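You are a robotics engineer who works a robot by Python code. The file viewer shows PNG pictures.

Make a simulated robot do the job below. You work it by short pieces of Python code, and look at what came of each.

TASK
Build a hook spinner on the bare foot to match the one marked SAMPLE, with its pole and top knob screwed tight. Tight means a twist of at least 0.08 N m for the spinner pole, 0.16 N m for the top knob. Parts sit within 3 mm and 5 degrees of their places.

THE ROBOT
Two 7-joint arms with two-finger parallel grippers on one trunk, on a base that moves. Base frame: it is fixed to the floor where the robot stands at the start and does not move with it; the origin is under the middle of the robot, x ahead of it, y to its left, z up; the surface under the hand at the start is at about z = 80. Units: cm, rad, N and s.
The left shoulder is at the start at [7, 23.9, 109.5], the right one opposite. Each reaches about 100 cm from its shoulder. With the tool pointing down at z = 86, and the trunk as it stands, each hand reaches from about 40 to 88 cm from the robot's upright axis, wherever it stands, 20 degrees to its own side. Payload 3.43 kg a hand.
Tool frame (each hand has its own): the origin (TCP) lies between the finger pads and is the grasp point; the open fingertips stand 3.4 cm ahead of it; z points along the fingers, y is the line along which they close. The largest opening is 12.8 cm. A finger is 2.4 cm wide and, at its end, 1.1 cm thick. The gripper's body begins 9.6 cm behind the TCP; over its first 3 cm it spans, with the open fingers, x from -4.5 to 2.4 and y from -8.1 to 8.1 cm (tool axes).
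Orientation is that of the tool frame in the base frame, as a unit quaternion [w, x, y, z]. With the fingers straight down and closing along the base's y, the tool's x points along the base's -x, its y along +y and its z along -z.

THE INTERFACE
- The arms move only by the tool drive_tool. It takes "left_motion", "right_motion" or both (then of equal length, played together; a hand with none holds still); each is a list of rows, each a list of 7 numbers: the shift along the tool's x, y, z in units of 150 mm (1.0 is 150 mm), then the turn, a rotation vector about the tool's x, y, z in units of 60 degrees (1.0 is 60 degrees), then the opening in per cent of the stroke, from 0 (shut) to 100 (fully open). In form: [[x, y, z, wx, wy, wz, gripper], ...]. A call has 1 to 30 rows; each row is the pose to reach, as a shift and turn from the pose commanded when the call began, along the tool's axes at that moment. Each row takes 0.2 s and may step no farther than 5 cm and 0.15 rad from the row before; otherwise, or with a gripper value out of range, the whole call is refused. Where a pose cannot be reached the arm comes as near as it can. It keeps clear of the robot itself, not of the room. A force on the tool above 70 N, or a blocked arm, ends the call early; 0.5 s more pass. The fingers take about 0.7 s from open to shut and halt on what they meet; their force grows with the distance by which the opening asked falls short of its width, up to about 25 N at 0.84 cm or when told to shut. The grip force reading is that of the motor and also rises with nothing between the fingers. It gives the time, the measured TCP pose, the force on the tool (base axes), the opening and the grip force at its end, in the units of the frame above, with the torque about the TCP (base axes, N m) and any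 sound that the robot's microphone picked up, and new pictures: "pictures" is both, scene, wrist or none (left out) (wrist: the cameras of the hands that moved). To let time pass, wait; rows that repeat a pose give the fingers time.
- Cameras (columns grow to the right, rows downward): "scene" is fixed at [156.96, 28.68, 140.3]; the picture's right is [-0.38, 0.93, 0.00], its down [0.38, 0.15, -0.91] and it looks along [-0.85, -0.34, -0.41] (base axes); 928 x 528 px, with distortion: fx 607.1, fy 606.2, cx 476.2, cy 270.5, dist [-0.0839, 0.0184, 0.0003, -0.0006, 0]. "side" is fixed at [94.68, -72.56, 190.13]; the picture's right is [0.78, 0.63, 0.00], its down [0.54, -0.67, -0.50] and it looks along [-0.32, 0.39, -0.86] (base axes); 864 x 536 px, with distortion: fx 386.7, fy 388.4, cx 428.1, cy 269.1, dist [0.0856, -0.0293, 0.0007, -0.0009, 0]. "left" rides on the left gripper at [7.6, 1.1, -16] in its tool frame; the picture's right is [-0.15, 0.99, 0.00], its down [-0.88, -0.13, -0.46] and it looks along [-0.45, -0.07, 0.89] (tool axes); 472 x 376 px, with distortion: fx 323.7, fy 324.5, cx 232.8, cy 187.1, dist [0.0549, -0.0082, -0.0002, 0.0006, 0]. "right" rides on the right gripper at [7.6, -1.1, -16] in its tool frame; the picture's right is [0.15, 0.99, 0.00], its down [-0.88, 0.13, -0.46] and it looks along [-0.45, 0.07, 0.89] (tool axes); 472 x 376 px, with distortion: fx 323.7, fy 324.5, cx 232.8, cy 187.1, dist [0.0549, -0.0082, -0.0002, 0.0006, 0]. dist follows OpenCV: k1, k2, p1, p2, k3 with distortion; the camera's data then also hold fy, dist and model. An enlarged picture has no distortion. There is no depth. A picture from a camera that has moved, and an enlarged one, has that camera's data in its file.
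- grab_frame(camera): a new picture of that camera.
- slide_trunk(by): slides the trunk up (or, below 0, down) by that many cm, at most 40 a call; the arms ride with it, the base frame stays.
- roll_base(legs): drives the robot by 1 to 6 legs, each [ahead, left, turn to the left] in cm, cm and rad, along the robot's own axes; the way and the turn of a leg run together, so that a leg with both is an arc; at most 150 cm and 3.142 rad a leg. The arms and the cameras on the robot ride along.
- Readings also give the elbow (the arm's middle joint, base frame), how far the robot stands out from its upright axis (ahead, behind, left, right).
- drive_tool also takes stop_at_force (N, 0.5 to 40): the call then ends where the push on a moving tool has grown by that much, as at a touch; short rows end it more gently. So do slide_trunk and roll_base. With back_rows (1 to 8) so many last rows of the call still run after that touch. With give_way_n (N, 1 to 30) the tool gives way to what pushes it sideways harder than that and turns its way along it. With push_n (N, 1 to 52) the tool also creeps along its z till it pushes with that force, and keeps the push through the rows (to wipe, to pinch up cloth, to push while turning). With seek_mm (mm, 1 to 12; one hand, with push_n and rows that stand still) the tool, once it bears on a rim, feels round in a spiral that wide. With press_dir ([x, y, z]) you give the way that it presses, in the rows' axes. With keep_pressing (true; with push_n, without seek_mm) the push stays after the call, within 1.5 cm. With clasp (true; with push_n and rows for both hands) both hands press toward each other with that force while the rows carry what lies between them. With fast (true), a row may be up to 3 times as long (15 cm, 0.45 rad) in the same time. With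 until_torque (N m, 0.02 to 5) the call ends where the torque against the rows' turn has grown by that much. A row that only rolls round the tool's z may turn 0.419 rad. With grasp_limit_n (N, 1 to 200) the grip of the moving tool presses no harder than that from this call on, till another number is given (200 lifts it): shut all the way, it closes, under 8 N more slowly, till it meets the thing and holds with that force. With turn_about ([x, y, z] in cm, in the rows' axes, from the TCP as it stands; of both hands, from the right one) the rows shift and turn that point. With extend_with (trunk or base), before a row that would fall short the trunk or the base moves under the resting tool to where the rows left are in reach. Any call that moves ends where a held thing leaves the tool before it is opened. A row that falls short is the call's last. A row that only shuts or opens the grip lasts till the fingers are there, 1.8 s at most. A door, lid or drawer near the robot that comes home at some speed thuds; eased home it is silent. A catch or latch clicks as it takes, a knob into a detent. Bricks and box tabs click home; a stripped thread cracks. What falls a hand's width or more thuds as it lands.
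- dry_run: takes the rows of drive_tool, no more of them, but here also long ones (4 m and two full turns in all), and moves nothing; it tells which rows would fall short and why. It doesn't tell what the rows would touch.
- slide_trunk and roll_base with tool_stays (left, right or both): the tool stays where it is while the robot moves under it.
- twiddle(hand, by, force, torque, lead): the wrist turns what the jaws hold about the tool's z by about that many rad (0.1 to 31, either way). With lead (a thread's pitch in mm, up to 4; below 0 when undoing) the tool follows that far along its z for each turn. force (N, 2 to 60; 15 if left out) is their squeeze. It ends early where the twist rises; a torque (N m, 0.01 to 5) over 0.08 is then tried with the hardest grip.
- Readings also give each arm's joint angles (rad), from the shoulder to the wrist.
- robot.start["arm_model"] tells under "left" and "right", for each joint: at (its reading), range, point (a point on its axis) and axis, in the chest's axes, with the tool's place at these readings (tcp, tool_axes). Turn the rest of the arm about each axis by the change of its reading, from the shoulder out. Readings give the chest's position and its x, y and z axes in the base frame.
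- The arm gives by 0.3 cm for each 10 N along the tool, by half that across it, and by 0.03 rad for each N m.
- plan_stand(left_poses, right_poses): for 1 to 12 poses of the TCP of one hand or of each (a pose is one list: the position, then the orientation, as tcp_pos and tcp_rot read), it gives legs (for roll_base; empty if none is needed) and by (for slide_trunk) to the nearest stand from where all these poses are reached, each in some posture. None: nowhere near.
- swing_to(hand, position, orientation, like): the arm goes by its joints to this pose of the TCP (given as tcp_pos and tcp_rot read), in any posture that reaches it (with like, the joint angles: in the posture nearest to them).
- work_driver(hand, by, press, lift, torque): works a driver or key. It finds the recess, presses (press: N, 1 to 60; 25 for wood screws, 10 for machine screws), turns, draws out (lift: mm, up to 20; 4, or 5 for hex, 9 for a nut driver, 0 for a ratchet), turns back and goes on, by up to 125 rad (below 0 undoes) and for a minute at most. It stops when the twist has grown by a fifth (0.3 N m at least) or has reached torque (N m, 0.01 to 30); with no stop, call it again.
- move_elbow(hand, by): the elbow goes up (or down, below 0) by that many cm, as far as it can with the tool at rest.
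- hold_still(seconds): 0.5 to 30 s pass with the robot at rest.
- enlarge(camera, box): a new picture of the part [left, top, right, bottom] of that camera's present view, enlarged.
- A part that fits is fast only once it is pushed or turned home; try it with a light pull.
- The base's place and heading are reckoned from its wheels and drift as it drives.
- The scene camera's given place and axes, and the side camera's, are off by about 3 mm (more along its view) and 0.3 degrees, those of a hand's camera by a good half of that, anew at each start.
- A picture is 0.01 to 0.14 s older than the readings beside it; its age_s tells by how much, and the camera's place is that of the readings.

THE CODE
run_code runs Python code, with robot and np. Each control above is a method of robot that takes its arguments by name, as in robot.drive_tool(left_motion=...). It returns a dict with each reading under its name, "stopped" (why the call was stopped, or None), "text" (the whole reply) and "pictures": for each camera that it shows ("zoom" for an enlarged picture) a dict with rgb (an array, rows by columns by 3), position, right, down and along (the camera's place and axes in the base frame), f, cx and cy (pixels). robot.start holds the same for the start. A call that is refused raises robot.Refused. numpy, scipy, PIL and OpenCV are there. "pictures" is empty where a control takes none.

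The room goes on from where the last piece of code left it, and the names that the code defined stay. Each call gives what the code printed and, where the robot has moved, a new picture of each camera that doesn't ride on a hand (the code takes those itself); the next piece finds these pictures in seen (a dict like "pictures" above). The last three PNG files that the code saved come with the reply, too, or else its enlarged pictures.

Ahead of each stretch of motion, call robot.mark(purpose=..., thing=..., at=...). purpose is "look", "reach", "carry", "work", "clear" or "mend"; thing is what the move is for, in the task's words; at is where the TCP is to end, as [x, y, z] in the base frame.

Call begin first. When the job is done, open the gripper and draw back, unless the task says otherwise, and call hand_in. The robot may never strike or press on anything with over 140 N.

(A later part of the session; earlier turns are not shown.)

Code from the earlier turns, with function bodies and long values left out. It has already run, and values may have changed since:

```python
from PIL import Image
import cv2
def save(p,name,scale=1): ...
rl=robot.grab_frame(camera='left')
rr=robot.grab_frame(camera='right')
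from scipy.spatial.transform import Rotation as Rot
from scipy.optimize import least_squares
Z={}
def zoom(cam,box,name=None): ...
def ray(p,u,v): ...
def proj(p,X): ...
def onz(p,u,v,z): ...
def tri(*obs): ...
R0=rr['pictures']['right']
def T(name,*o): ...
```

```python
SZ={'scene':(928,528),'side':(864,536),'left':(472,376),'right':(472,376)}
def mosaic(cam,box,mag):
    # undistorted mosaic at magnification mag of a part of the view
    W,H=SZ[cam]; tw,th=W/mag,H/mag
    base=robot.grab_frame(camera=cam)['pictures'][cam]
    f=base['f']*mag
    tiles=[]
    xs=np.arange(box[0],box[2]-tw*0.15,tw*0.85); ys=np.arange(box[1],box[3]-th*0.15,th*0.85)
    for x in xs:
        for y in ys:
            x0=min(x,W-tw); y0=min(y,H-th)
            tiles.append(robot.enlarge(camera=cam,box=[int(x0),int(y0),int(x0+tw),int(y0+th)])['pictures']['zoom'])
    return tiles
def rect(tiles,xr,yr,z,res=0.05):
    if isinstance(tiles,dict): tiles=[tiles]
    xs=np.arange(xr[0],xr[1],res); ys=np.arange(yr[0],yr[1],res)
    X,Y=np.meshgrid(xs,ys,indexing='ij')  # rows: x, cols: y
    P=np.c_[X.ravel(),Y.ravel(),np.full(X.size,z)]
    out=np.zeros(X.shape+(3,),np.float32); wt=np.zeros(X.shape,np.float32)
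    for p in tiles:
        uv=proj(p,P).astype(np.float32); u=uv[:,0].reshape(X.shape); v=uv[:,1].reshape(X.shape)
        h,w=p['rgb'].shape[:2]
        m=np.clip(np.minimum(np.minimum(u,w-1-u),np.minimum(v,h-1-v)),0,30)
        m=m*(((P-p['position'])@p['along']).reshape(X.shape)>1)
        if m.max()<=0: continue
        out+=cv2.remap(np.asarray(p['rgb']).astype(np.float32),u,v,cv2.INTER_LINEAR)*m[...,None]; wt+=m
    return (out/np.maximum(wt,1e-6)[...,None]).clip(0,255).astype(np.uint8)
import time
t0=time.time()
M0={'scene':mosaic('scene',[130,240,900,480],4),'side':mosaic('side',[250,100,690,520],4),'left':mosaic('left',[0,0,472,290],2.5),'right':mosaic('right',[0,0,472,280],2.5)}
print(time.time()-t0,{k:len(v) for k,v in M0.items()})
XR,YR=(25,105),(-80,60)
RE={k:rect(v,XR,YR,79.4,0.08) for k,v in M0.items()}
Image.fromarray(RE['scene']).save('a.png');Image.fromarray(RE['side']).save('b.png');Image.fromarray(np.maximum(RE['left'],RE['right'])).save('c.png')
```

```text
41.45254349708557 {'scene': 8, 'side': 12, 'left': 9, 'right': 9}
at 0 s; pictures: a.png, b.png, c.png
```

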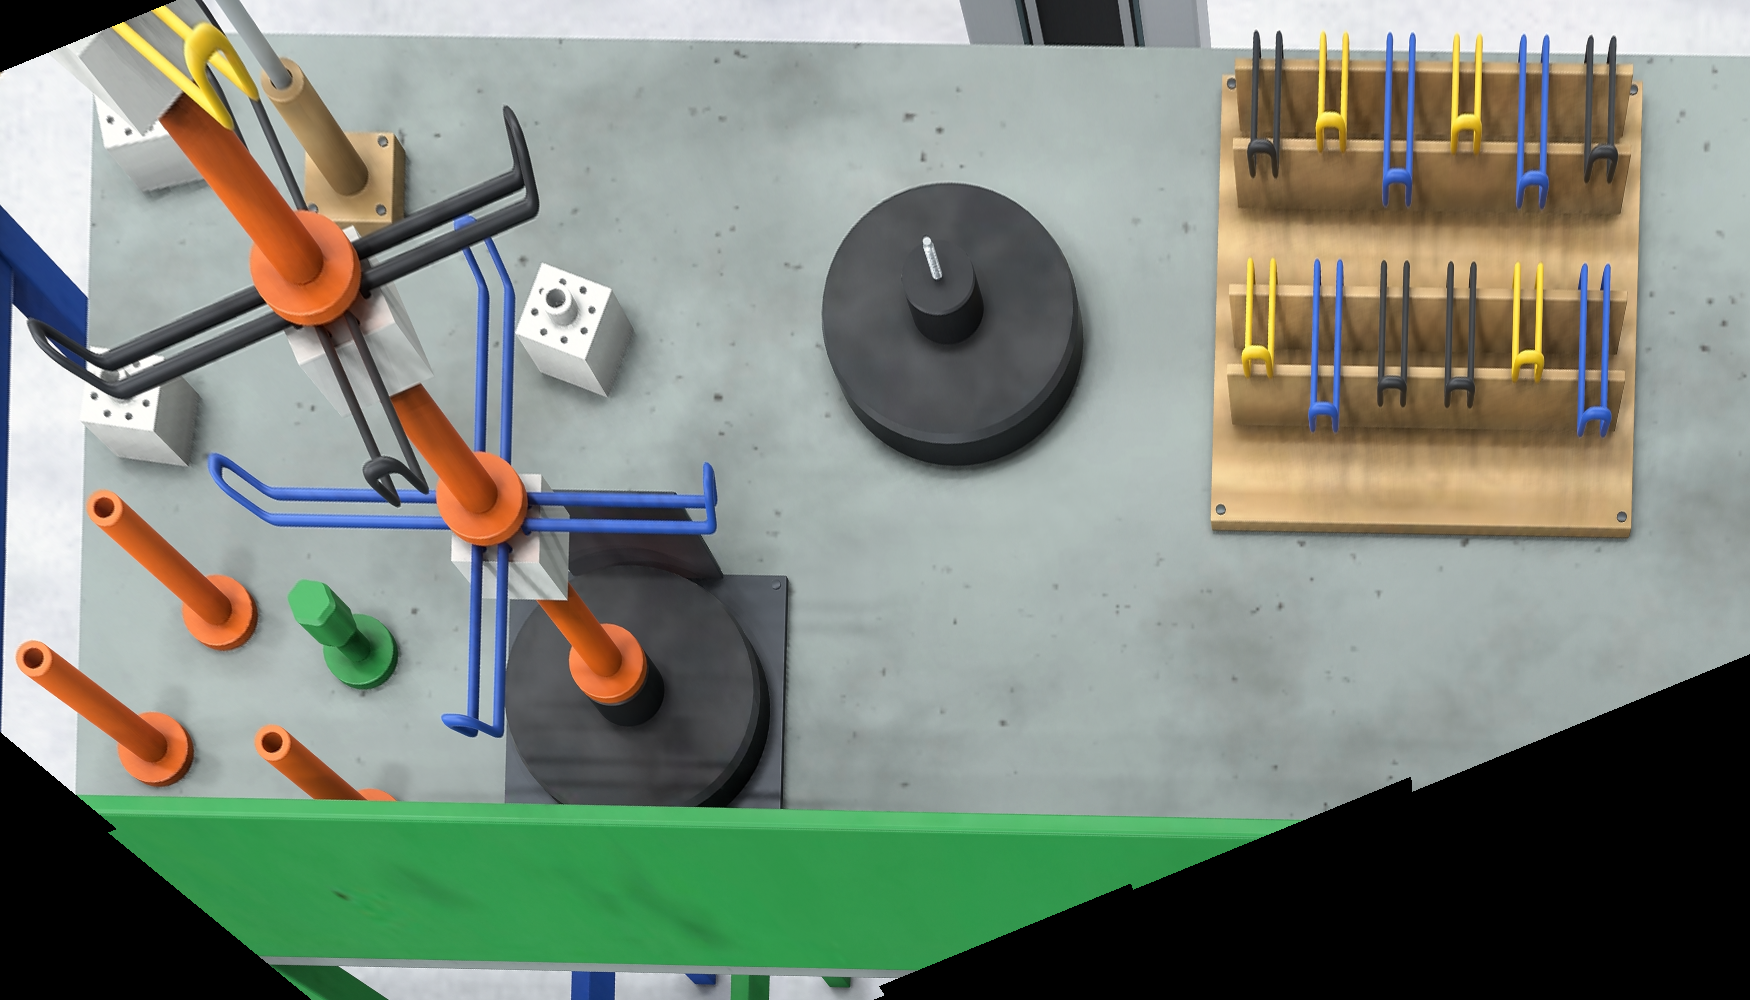

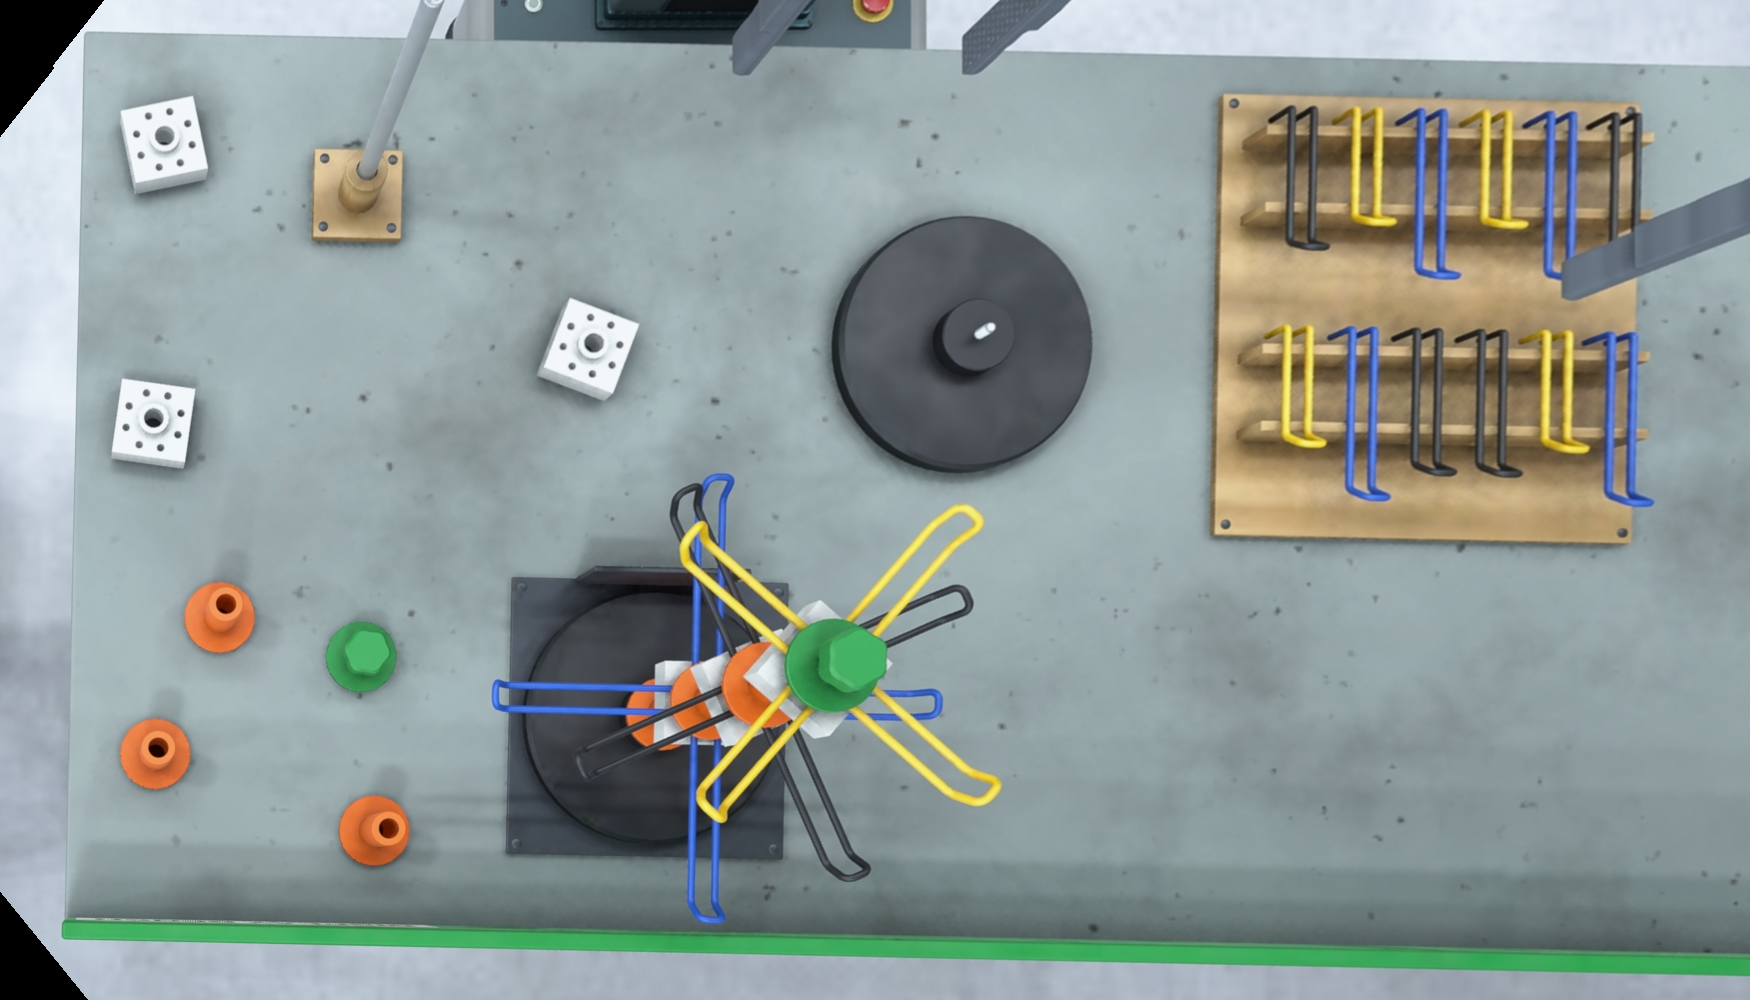

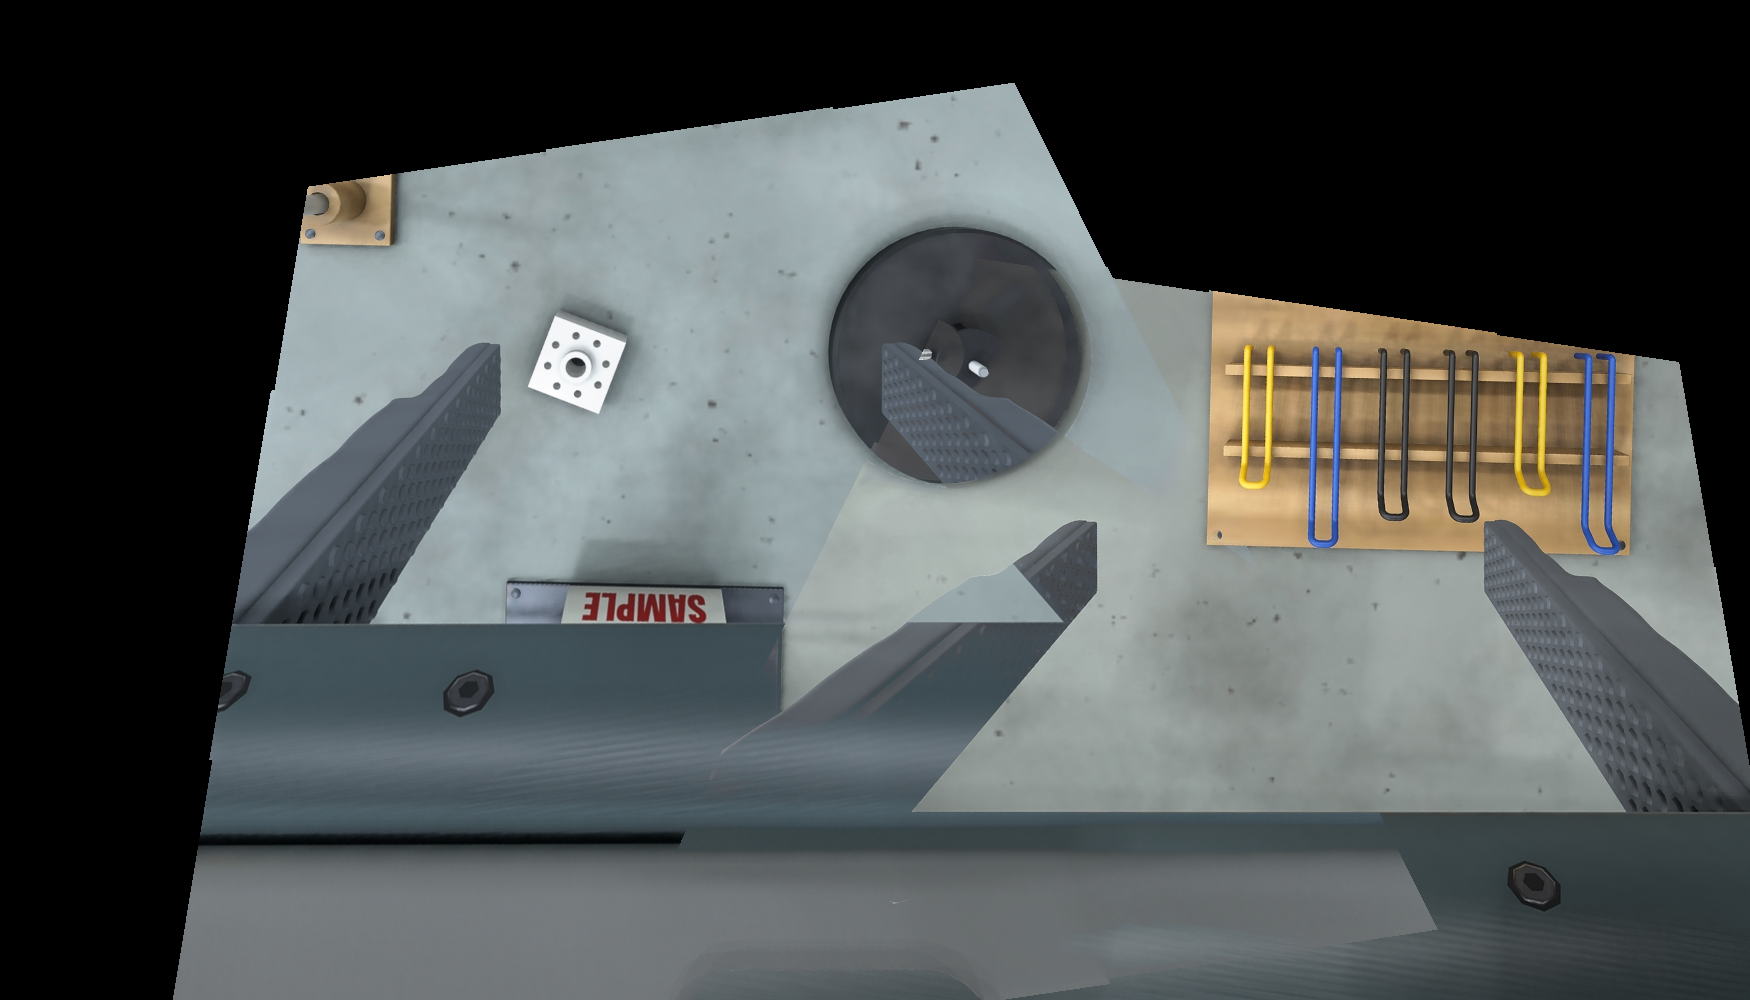

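```python
def hp(img):
    g=cv2.cvtColor(img,cv2.COLOR_RGB2GRAY).astype(np.float32); g=np.log(g+5)
    return cv2.GaussianBlur(g,(0,0),1.8)-cv2.GaussianBlur(g,(0,0),9)
def tablemask(img):
    f=cv2.GaussianBlur(img,(0,0),3).astype(int); r,g,b=f[...,0],f[...,1],f[...,2]
    m=(g>95)&(g<215)&(g-r>2)&(g-r<30)&(abs(g-b)<16)
    return m
def match(A,B,half=22,srch=12,step=24,thr=0.8,mB=None):
    a,b=hp(A),hp(B); ma=cv2.erode(tablemask(A).astype(np.uint8),np.ones((2*half+21,)*2)); mb=cv2.erode(tablemask(B).astype(np.uint8),np.ones((2*half+21,)*2))
    if mB is not None: mb=mb*mB
    # stains
    pk=(a==cv2.erode(a,np.ones((step,step))))&(a<-0.035)&(ma>0)&(mb>0)
    out=[]
    for i,j in zip(*np.nonzero(pk)):
        if min(i,j)<half+srch or i>a.shape[0]-half-srch-1 or j>a.shape[1]-half-srch-1: continue
        c=cv2.matchTemplate(b[i-half-srch:i+half+srch+1,j-half-srch:j+half+srch+1],a[i-half:i+half+1,j-half:j+half+1],cv2.TM_CCOEFF_NORMED)
        k,l=np.unravel_index(c.argmax(),c.shape)
        if c.max()<thr or k in(0,2*srch) or l in (0,2*srch): continue
        dk=0.5*(c[k-1,l]-c[k+1,l])/(c[k-1,l]-2*c[k,l]+c[k+1,l]); dl=0.5*(c[k,l-1]-c[k,l+1])/(c[k,l-1]-2*c[k,l]+c[k,l+1])
        out.append((i,j,i+k-srch+dk,j+l-srch+dl,c.max()))
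    return np.array(out)
MT={}
for k in ['scene','left','right']:
    m=match(RE['side'],RE[k]); MT[k]=m
    print(k,len(m)); print(np.c_[25+m[:,0]*.08,-80+m[:,1]*.08,(m[:,2]-m[:,0])*.08,(m[:,3]-m[:,1])*.08,m[:,4]][::2])
```

```text
scene 54
[[ 32.6   -29.2    -0.308   0.342   0.914]
 [ 34.76   -7.68   -0.507   0.362   0.986]
 [ 35.48  -31.52   -0.373   0.359   0.902]
 [ 35.88   -5.2    -0.502   0.36    0.982]
 [ 38.92  -33.36   -0.36    0.349   0.921]
 [ 40.68   12.48   -0.557   0.372   0.91 ]
 [ 42.2   -34.4    -0.321   0.391   0.901]
 [ 43.16   10.48   -0.524   0.342   0.971]
 [ 43.72   14.48   -0.564   0.328   0.876]
 [ 44.52  -66.     -0.138   0.53    0.924]
 [ 46.52  -24.8    -0.326   0.334   0.896]
 [ 49.8    56.16   -0.686   0.595   0.982]
 [ 52.04  -16.88   -0.371   0.195   0.929]
 [ 53.48   55.76   -0.661   0.575   0.991]
 [ 57.08  -22.88   -0.304   0.246   0.995]
 [ 61.08  -33.68   -0.309   0.315   0.917]
 [ 66.36  -18.     -0.296   0.174   0.968]
 [ 71.72   24.64   -0.399   0.245   0.972]
 [ 72.6    16.56   -0.332   0.179   0.943]
 [ 72.92    8.16   -0.327   0.148   0.959]
 [ 73.88   22.16   -0.382   0.207   0.977]
 [ 75.24   12.56   -0.319   0.159   0.96 ]
 [ 77.      9.76   -0.313   0.164   0.876]
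 [ 79.08   26.     -0.341   0.207   0.926]
 [ 79.64   18.56   -0.327   0.15    0.967]
 [ 80.44    0.88   -0.317   0.102   0.879]
 [ 86.6    21.92   -0.285   0.105   0.963]]
left 13
[[70.2   12.56   0.528 -0.157  0.897]
 [72.6   16.56   0.597 -0.161  0.889]
 [73.88  22.16   0.57  -0.081  0.991]
 [75.24  12.56   0.541 -0.172  0.895]
 [77.24  28.     0.606 -0.043  0.865]
 [79.64  18.56   0.594 -0.135  0.939]
 [86.28  31.36   0.684 -0.088  0.934]]
right 32
[[ 35.88   -5.2     0.194  -0.048   0.962]
 [ 38.12   -6.56    0.196  -0.085   0.987]
 [ 39.72  -31.28    0.191  -0.21    0.835]
 [ 41.96  -21.44    0.193  -0.166   0.965]
 [ 42.2   -34.4     0.148  -0.249   0.974]
 [ 43.24  -35.52    0.147  -0.255   0.978]
 [ 44.12  -22.96    0.189  -0.176   0.978]
 [ 45.32  -41.2     0.143  -0.285   0.977]
 [ 46.04  -38.56    0.152  -0.273   0.991]
 [ 46.76  -16.48    0.209  -0.174   0.98 ]
 [ 47.8   -39.12    0.145  -0.275   0.986]
 [ 52.04  -16.88    0.194  -0.179   0.97 ]
 [ 55.48  -25.92    0.232  -0.267   0.947]
 [ 58.04  -28.08    0.211  -0.231   0.837]
 [ 61.08  -33.68    0.141  -0.282   0.932]
 [ 66.36  -18.      0.227  -0.287   0.962]]
at 0 s; pictures: none, as the robot has not moved
```

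```python
from PIL import ImageDraw
def q2R(q): return Rot.from_quat([q[1],q[2],q[3],q[0]]).as_matrix()
def R2q(R):
    q=Rot.from_matrix(R).as_quat(); return [q[3],q[0],q[1],q[2]]
def pose(r,h): return np.array(r[h+'_tcp_pos'],float),q2R(r[h+'_tcp_rot'])
CAM0={k:robot.start['pictures'][k] for k in ['scene','side']}
def zoom_at(cam,X,mag=6,base=None):
    W,H=SZ[cam]
    if base is None: base=CAM0[cam] if cam in CAM0 else robot.grab_frame(camera=cam)['pictures'][cam]
    u,v=proj(base,X)[0]; w,h=W/mag,H/mag
    x0=np.clip(u-w/2,0,W-w); y0=np.clip(v-h/2,0,H-h)
    p=robot.enlarge(camera=cam,box=[int(round(x0)),int(round(y0)),int(round(x0+w)),int(round(y0+h))])['pictures']['zoom']
    p['cam']=cam
    return p
def crop(p,X,half=60,sc=3,marks=None,lines=None):
    u,v=proj(p,X)[0]; u0,v0=int(round(u))-half,int(round(v))-half
    im=Image.fromarray(np.asarray(p['rgb']).astype(np.uint8)).crop((u0,v0,u0+2*half,v0+2*half)).resize((2*half*sc,2*half*sc),Image.BICUBIC)
    d=ImageDraw.Draw(im)
    f=lambda P:(proj(p,P)-[u0,v0]+0.5)*sc-0.5
    if marks is not None:
        for a,b in f(marks): d.line([a-4,b,a+4,b],fill=(255,0,0)); d.line([a,b-4,a,b+4],fill=(255,0,0))
    if lines is not None:
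        for L in lines: d.line([tuple(x) for x in f(L)],fill=(255,0,255))
    return im,(u0,v0,sc)
def sheet(ims,cols,name):
    w=max(i.width for i in ims); h=max(i.height for i in ims); rows=(len(ims)+cols-1)//cols
    S=Image.new('RGB',(w*cols,h*rows))
    for k,i in enumerate(ims): S.paste(i,((k%cols)*w,(k//cols)*h))
    S.save(name)
st=robot.start
ims=[];FT=[]
for cam in ['scene','side']:
    for h in ['right','left']:
        p0,Rm=pose(st,h)
        for s in (-1,1):
            X=p0+Rm@[0,s*6.4,3.4]
            z=zoom_at(cam,X)
            box=np.array([p0+Rm@[a,s*b,c] for a,b,c in [(1.2,6.4,0),(1.2,6.4,3.4),(-1.2,6.4,3.4),(-1.2,6.4,0)]])
            box2=np.array([p0+Rm@[a,s*b,3.4] for a,b in [(1.2,6.4),(1.2,7.5),(-1.2,7.5),(-1.2,6.4)]])
            im,o=crop(z,X,half=60,sc=3,lines=[box,box2]); ims.append(im); FT.append((cam,h,s,z,o))
sheet(ims,4,'a.png')
ims=[];FH=[]
for h in ['right','left']:
    p0,Rm=pose(st,h)
    for s in (-1,1):
        X=p0+Rm@[0,s*6.4,3.4]
        z=zoom_at(h,X,mag=4)
        box=np.array([p0+Rm@[a,s*b,c] for a,b,c in [(1.2,6.4,0),(1.2,6.4,3.4),(-1.2,6.4,3.4),(-1.2,6.4,0)]])
        box2=np.array([p0+Rm@[a,s*b,3.4] for a,b in [(1.2,6.4),(1.2,7.5),(-1.2,7.5),(-1.2,6.4)]])
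        im,o=crop(z,X,half=150,sc=2,lines=[box,box2]); ims.append(im); FH.append((h,s,z,o))
sheet(ims,2,'b.png')
```

```text
at 0 s; pictures: a.png, b.png
```

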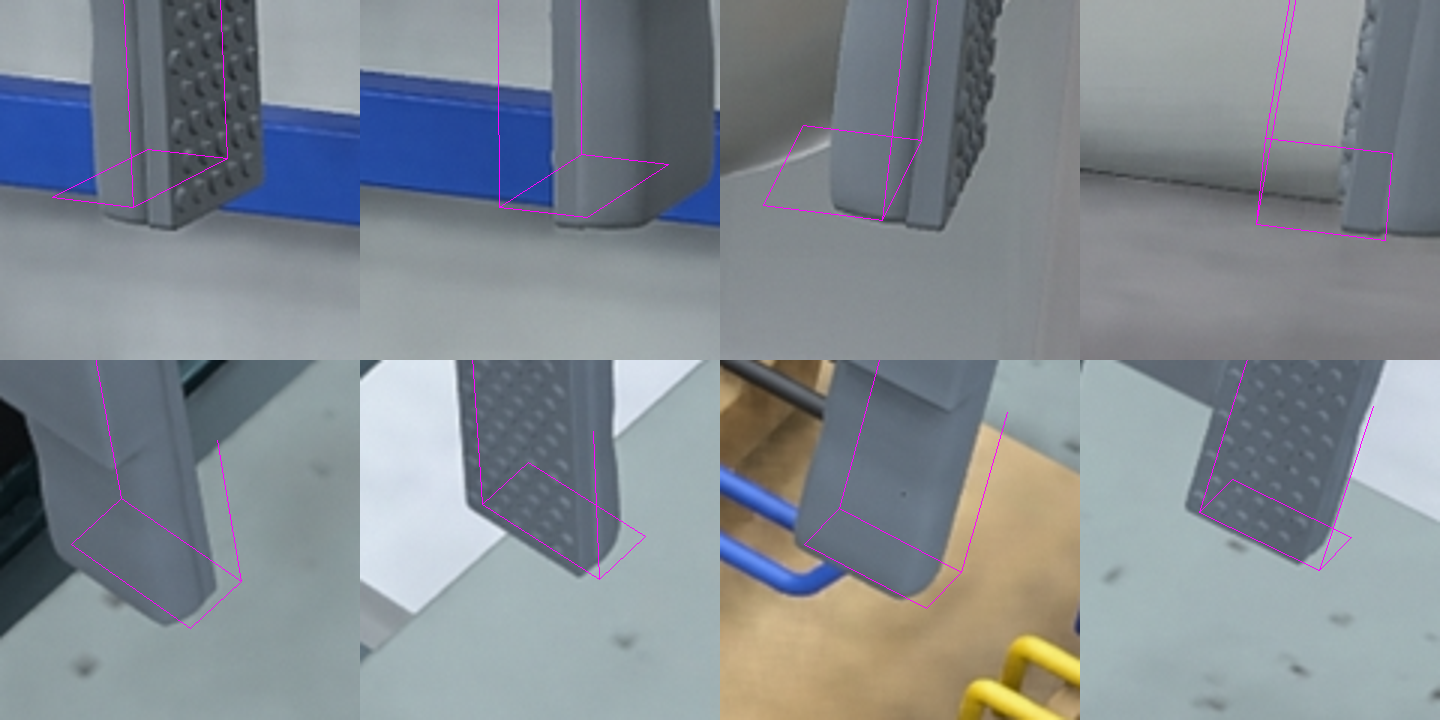

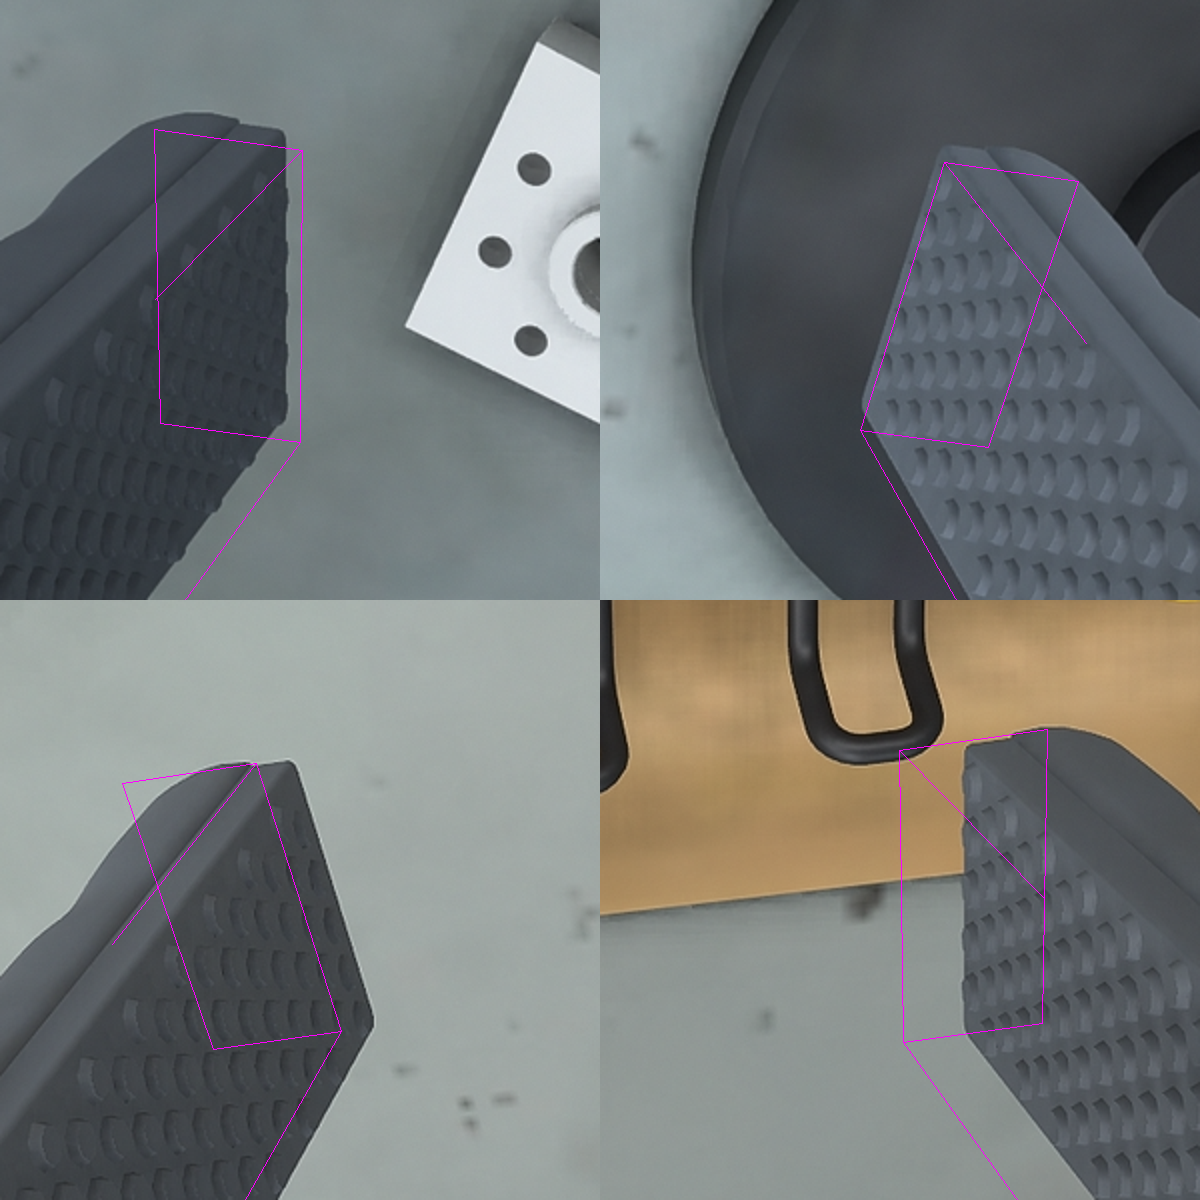

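```python
CAMS=['scene','side','left','right']
def nrm(p,u,v):
    o,d=ray(p,u,v); z=d@p['along']; return np.array([d@p['right']/z,d@p['down']/z])
def camRT(p): return np.c_[p['right'],p['down'],p['along']].astype(float),np.array(p['position'],float)
OBS=[]  # (cam,R,T,xy,kind,key,sigma)
def addobs(cam,p,u,v,kind,key,sig):
    Rm,Tt=camRT(p); OBS.append((cam,Rm,Tt,nrm(p,u,v),kind,key,sig))
def uncrop(o,a,b): return o[0]+(a+0.5)/o[2]-0.5,o[1]+(b+0.5)/o[2]-0.5
picks={0:[(-1,176,230),(1,263,184)],1:[(-1,195,227)],2:[(-1,223,231)],3:[(-1,261,231)],4:[(-1,217,227)],5:[(1,106,144),(-1,221,217)],7:[(1,105,149),(-1,221,204)]}
for k,l in picks.items():
    cam,h,s,z,o=FT[k]
    for sx,a,b in l: addobs(cam,z,*uncrop(o,a,b),'pad',(pose(st,h),sx,s,12.8),0.0005)
picks={0:[(1,286,131),(-1,286,420)],1:[(1,343,145),(-1,260,406)],2:[(1,295,160),(-1,375,424)],3:[(1,365,144),(-1,366,432)]}
for k,l in picks.items():
    h,s,z,o=FH[k]
    for sx,a,b in l: addobs(h,z,*uncrop(o,a,b),'pad',(pose(st,h),sx,s,12.8),0.001)
PTS={}
for k in MT:
    for i,j,i2,j2,c in MT[k]:
        key=('st',int(i),int(j)); X=np.array([25+i*.08,-80+j*.08,79.4]); X2=np.array([25+i2*.08,-80+j2*.08,79.4])
        if key not in PTS:
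            PTS[key]=X; p=M0['side'][0]; addobs('side',p,*proj(p,X)[0],'table',key,0.0002)
        p=M0[k][0]; addobs(k,p,*proj(p,X2)[0],'table',key,0.0002 if k=='scene' else 0.0005)
def addpt(key,obs,sig=0.0003):
    PTS[key]=tri(*[(p,u,v) for c,p,u,v in obs])[0]
    for c,p,u,v in obs: addobs(c,p,u,v,'free',key,sig if c in('scene','side') else sig*3)
addpt('stud',[('scene',Z['sc_foot'],449,153),('side',Z['sd_foot'],423.5,200)])
addpt('poletip',[('scene',Z['sc_poletop'],405,77),('side',Z['sd_pole'],281,37)])
addpt('spA',[('scene',Z['sc_parts'],516,103),('side',Z['sd_parts'],365,202)])
addpt('spB',[('scene',Z['sc_parts'],196,201),('side',Z['sd_parts'],461,432)])
addpt('spC',[('scene',Z['sc_parts'],425,371),('side',Z['sd_parts'],772,225)])
addpt('hub1',[('scene',Z['sc_polebot'],690,398),('side',Z['sd_pole'],777,162),('right',Z['r_hub'],228,206)])
addpt('h1c1',[('scene',Z['sc_polebot'],681,461),('side',Z['sd_pole'],848,185),('right',Z['r_hub'],278,321)])
addpt('h1c2',[('scene',Z['sc_polebot'],581,415),('side',Z['sd_pole'],757,231),('right',Z['r_hub'],104,234)])
addpt('h1c3',[('scene',Z['sc_polebot'],802,409),('side',Z['sd_pole'],798,107),('right',Z['r_hub'],362,162)])
addpt('h1c4',[('scene',Z['sc_polebot'],700,364),('side',Z['sd_pole'],710,151),('right',Z['r_hub'],181,68)])
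from scipy.sparse import lil_matrix
CAL={c:np.zeros(6) for c in CAMS}; NU=np.array([79.5,1.2,0.0,3.4])
def ba(verbose=True):
    global NU
    keys=list(PTS); idx={k:28+3*i for i,k in enumerate(keys)}
    x0=np.r_[np.concatenate([CAL[c] for c in CAMS]),NU,np.concatenate([PTS[k] for k in keys])]
    ci=np.array([CAMS.index(o[0]) for o in OBS]); Rs=np.array([o[1] for o in OBS]); Ts=np.array([o[2] for o in OBS]); xy=np.array([o[3] for o in OBS]); sg=np.array([o[6] for o in OBS])
    ispad=np.array([o[4]=='pad' for o in OBS]); pi=np.array([idx[o[5]] if o[4]!='pad' else 28 for o in OBS])
    tab=[idx[k]+2 for k in keys if isinstance(k,tuple) and k[0]=='st']
    pads=[(i,o[5]) for i,o in enumerate(OBS) if o[4]=='pad']
    def f(x):
        X=np.c_[x[pi],x[pi+1],x[pi+2]]
        for i,((p0,Rm),sx,s,w) in pads: X[i]=p0+Rm@[sx*x[25],s*(w/2+x[26]),x[27]]
        c=x[:24].reshape(4,6); dR=Rot.from_rotvec(c[:,3:]).as_matrix()
        Y=np.einsum('nji,nj->ni',Rs,X-Ts)-c[ci,:3]; Y=np.einsum('nji,nj->ni',dR[ci],Y)
        r=((Y[:,:2]/Y[:,2:]-xy)/sg[:,None]).ravel()
        pr=(c/np.array([[.3,.3,.6,.005,.005,.005]]*2+[[.18,.18,.3,.003,.003,.003]]*2)).ravel()
        return np.r_[r,pr,(x[25:28]-[1.2,0,3.4])/[.04,.05,.05],(x[tab]-x[24])/0.005]
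    s=least_squares(f,x0,loss='soft_l1',f_scale=2.0,x_scale='jac',max_nfev=40)
    x=s.x
    for i,c in enumerate(CAMS): CAL[c]=x[6*i:6*i+6]
    NU=x[24:28]
    for k in keys: PTS[k]=x[idx[k]:idx[k]+3]
    r=f(x)[:2*len(OBS)].reshape(-1,2)
    cov=np.linalg.pinv(s.jac.T@s.jac); sd=np.sqrt(np.diag(cov))
    if verbose:
        for i,c in enumerate(CAMS): print(c,CAL[c][:3],np.degrees(CAL[c][3:]),'sd',sd[6*i:6*i+3],'rms',np.sqrt((r[ci==i]**2).mean()).round(2))
        print('NU',NU,sd[24:28]); print('pad res',r[ispad].round(1).tolist())
        for k in keys:
            if isinstance(k,str): print(k,PTS[k],sd[idx[k]:idx[k]+3])
    return r
r_=ba()
def fix(p,cam=None):
    cam=cam or p['cam']
    if p.get('fixed'): p=p['raw']
    Rm,Tt=camRT(p); c=CAL[cam]; R2=Rm@Rot.from_rotvec(c[3:]).as_matrix()
    q=dict(p); q.update(position=Tt+Rm@c[:3],right=R2[:,0],down=R2[:,1],along=R2[:,2],fixed=True,raw=p,cam=cam); return q
```

```text
scene [-0.106 -0.064  0.411] [ 0.092 -0.232  0.194] sd [0.092 0.066 0.084] rms 0.42
side [0.311 0.036 0.082] [ 0.043 -0.044  0.159] sd [0.088 0.084 0.1  ] rms 0.41
left [-0.374 -0.006  0.123] [-0.153 -0.033 -0.038] sd [0.029 0.035 0.06 ] rms 0.28
right [ 0.014  0.026 -0.053] [-0.403  0.123  0.005] sd [0.026 0.035 0.054] rms 0.37
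NU [80.036  1.176  0.065  3.399] [0.057 0.008 0.012 0.048]
pad res [[-0.3, -0.2], [0.6, -0.7], [-0.3, -0.0], [-0.0, -0.3], [0.0, -0.1], [0.5, 0.2], [0.6, 0.4], [0.6, 0.5], [-0.2, -0.6], [0.1, -0.1], [0.3, -0.1], [0.0, -1.1], [-0.5, 0.2], [-0.0, 0.6], [-0.4, -0.1], [0.3, 0.0], [0.3, -0.1], [-0.3, 0.0]]
stud [53.287 -3.803 84.437] [0.049 0.035 0.07 ]
poletip [ 41.195 -51.432 106.625] [0.055 0.045 0.069]
spA [ 74.595 -62.374  85.849] [0.052 0.055 0.071]
spB [ 85.374 -67.492  85.788] [0.056 0.06  0.071]
spC [ 91.502 -50.181  85.768] [0.051 0.054 0.068]
hub1 [ 53.668 -33.36   82.381] [0.039 0.036 0.068]
h1c1 [ 57.436 -31.693  81.801] [0.043 0.039 0.074]
h1c2 [ 55.345 -37.098  81.731] [0.041 0.04  0.068]
h1c3 [ 51.99  -29.642  81.791] [0.039 0.035 0.069]
h1c4 [ 49.975 -35.028  81.816] [0.039 0.037 0.068]
at 0 s; pictures: none, as the robot has not moved
```

```python
for k in Z: Z[k]['cam']={'sc':'scene','sd':'side','r':'right','l':'left'}[k.split('_')[0]]
for k in M0:
    for p in M0[k]: p['cam']=k
def zf(cam,X,mag=6):
    base=fix(CAM0[cam],cam) if cam in CAM0 else fix(robot.grab_frame(camera=cam)['pictures'][cam],cam)
    return fix(zoom_at(cam,X,mag,base=base))
def blobs(p,c,z,half=4.5,res=0.02,dark=True,amin=0.1,amax=4):
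    img=rect(p,(c[0]-half,c[0]+half),(c[1]-half,c[1]+half),z,res)
    g=cv2.GaussianBlur(cv2.cvtColor(img,cv2.COLOR_RGB2GRAY),(0,0),1).astype(float)
    hi=np.percentile(g,90); lo=np.percentile(g,2); thr=(hi+lo)/2+10
    n,lab,stt,cen=cv2.connectedComponentsWithStats((g<thr).astype(np.uint8))
    out=[]
    for i in range(1,n):
        A=stt[i,4]*res*res
        if amin<A<amax and 0.7<stt[i,2]/stt[i,3]<1.4: out.append((c[0]-half+cen[i,1]*res,c[1]-half+cen[i,0]*res,2*np.sqrt(A/np.pi)))
    return img,np.array(out)
ims=[]
img,b=blobs(fix(Z['r_hub']),PTS['hub1'],81.8); ims.append(Image.fromarray(img)); print(b)
hs=b[b[:,2]<0.9]; c=hs[:,:2].mean(0); print(c,np.linalg.norm(hs[:,:2]-c,axis=1),np.sort(np.degrees(np.arctan2(*(hs[:,:2]-c)[:,::-1].T))))
HZ={}
for nm,X in [('hub1',[53.7,-33.4,81.8]),('hub2',[58.6,-67.6,81.8]),('hub3',[37,-66.8,81.8])]:
    p=zf('side',X); HZ[nm]=p
    img,b=blobs(p,X,81.8); ims.append(Image.fromarray(img))
    hs=b[b[:,2]<0.9]; c=hs[:,:2].mean(0); print(nm,c,b[:,2],np.linalg.norm(hs[:,:2]-c,axis=1),np.sort(np.degrees(np.arctan2(*(hs[:,:2]-c)[:,::-1].T))))
sheet(ims,4,'a.png')
rk=[zf('side',[x,y,83.3]) for x in (42,60) for y in (25,42)]
Image.fromarray(rect(rk,(32,70),(15,55),83.3,0.035)).save('b.png')
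Image.fromarray(rect([fix(p) for p in M0['left']],(48,70),(15,55),83.3,0.035)).save('c.png')
```

```text
[[ 51.453 -33.45    0.573]
 [ 52.059 -31.864   0.576]
 [ 52.143 -34.997   0.578]
 [ 52.971 -32.772   1.083]
 [ 53.864 -33.474   1.547]
 [ 53.605 -31.177   0.58 ]
 [ 53.724 -35.605   0.575]
 [ 55.188 -31.783   0.579]
 [ 55.27  -34.915   0.577]
 [ 55.876 -33.328   0.578]]
[ 53.665 -33.39 ] [2.213 2.215 2.214 2.214 2.216 2.214 2.214 2.212] [-178.455 -133.434  -88.472  -43.534    1.605   46.54    91.544  136.45 ]
hub1 [ 53.643 -33.39 ] [0.562 0.56  0.558 1.51  0.562 0.555 0.562 0.558 0.562] [2.212 2.216 2.216 2.217 2.216 2.216 2.219 2.212] [-178.482 -133.455  -88.397  -43.535    1.564   46.519   91.689  136.464]
hub2 [ 59.407 -67.67 ] [0.563 0.565 0.559 1.51  0.572 0.562 0.565 0.556 0.567] [2.214 2.217 2.214 2.216 2.216 2.212 2.217 2.212] [-165.709 -120.696  -75.661  -30.682   14.34    59.272  104.32   149.299]
hub3 [ 37.405 -66.771] [0.564 0.56  0.566 1.484 0.568 0.567 0.557 0.563 0.561] [2.216 2.212 2.215 2.214 2.214 2.215 2.212 2.216] [-145.909 -100.949  -55.887  -10.999   34.045   79.151  124.025  169.019]
at 0 s; pictures: a.png, b.png, c.png
```

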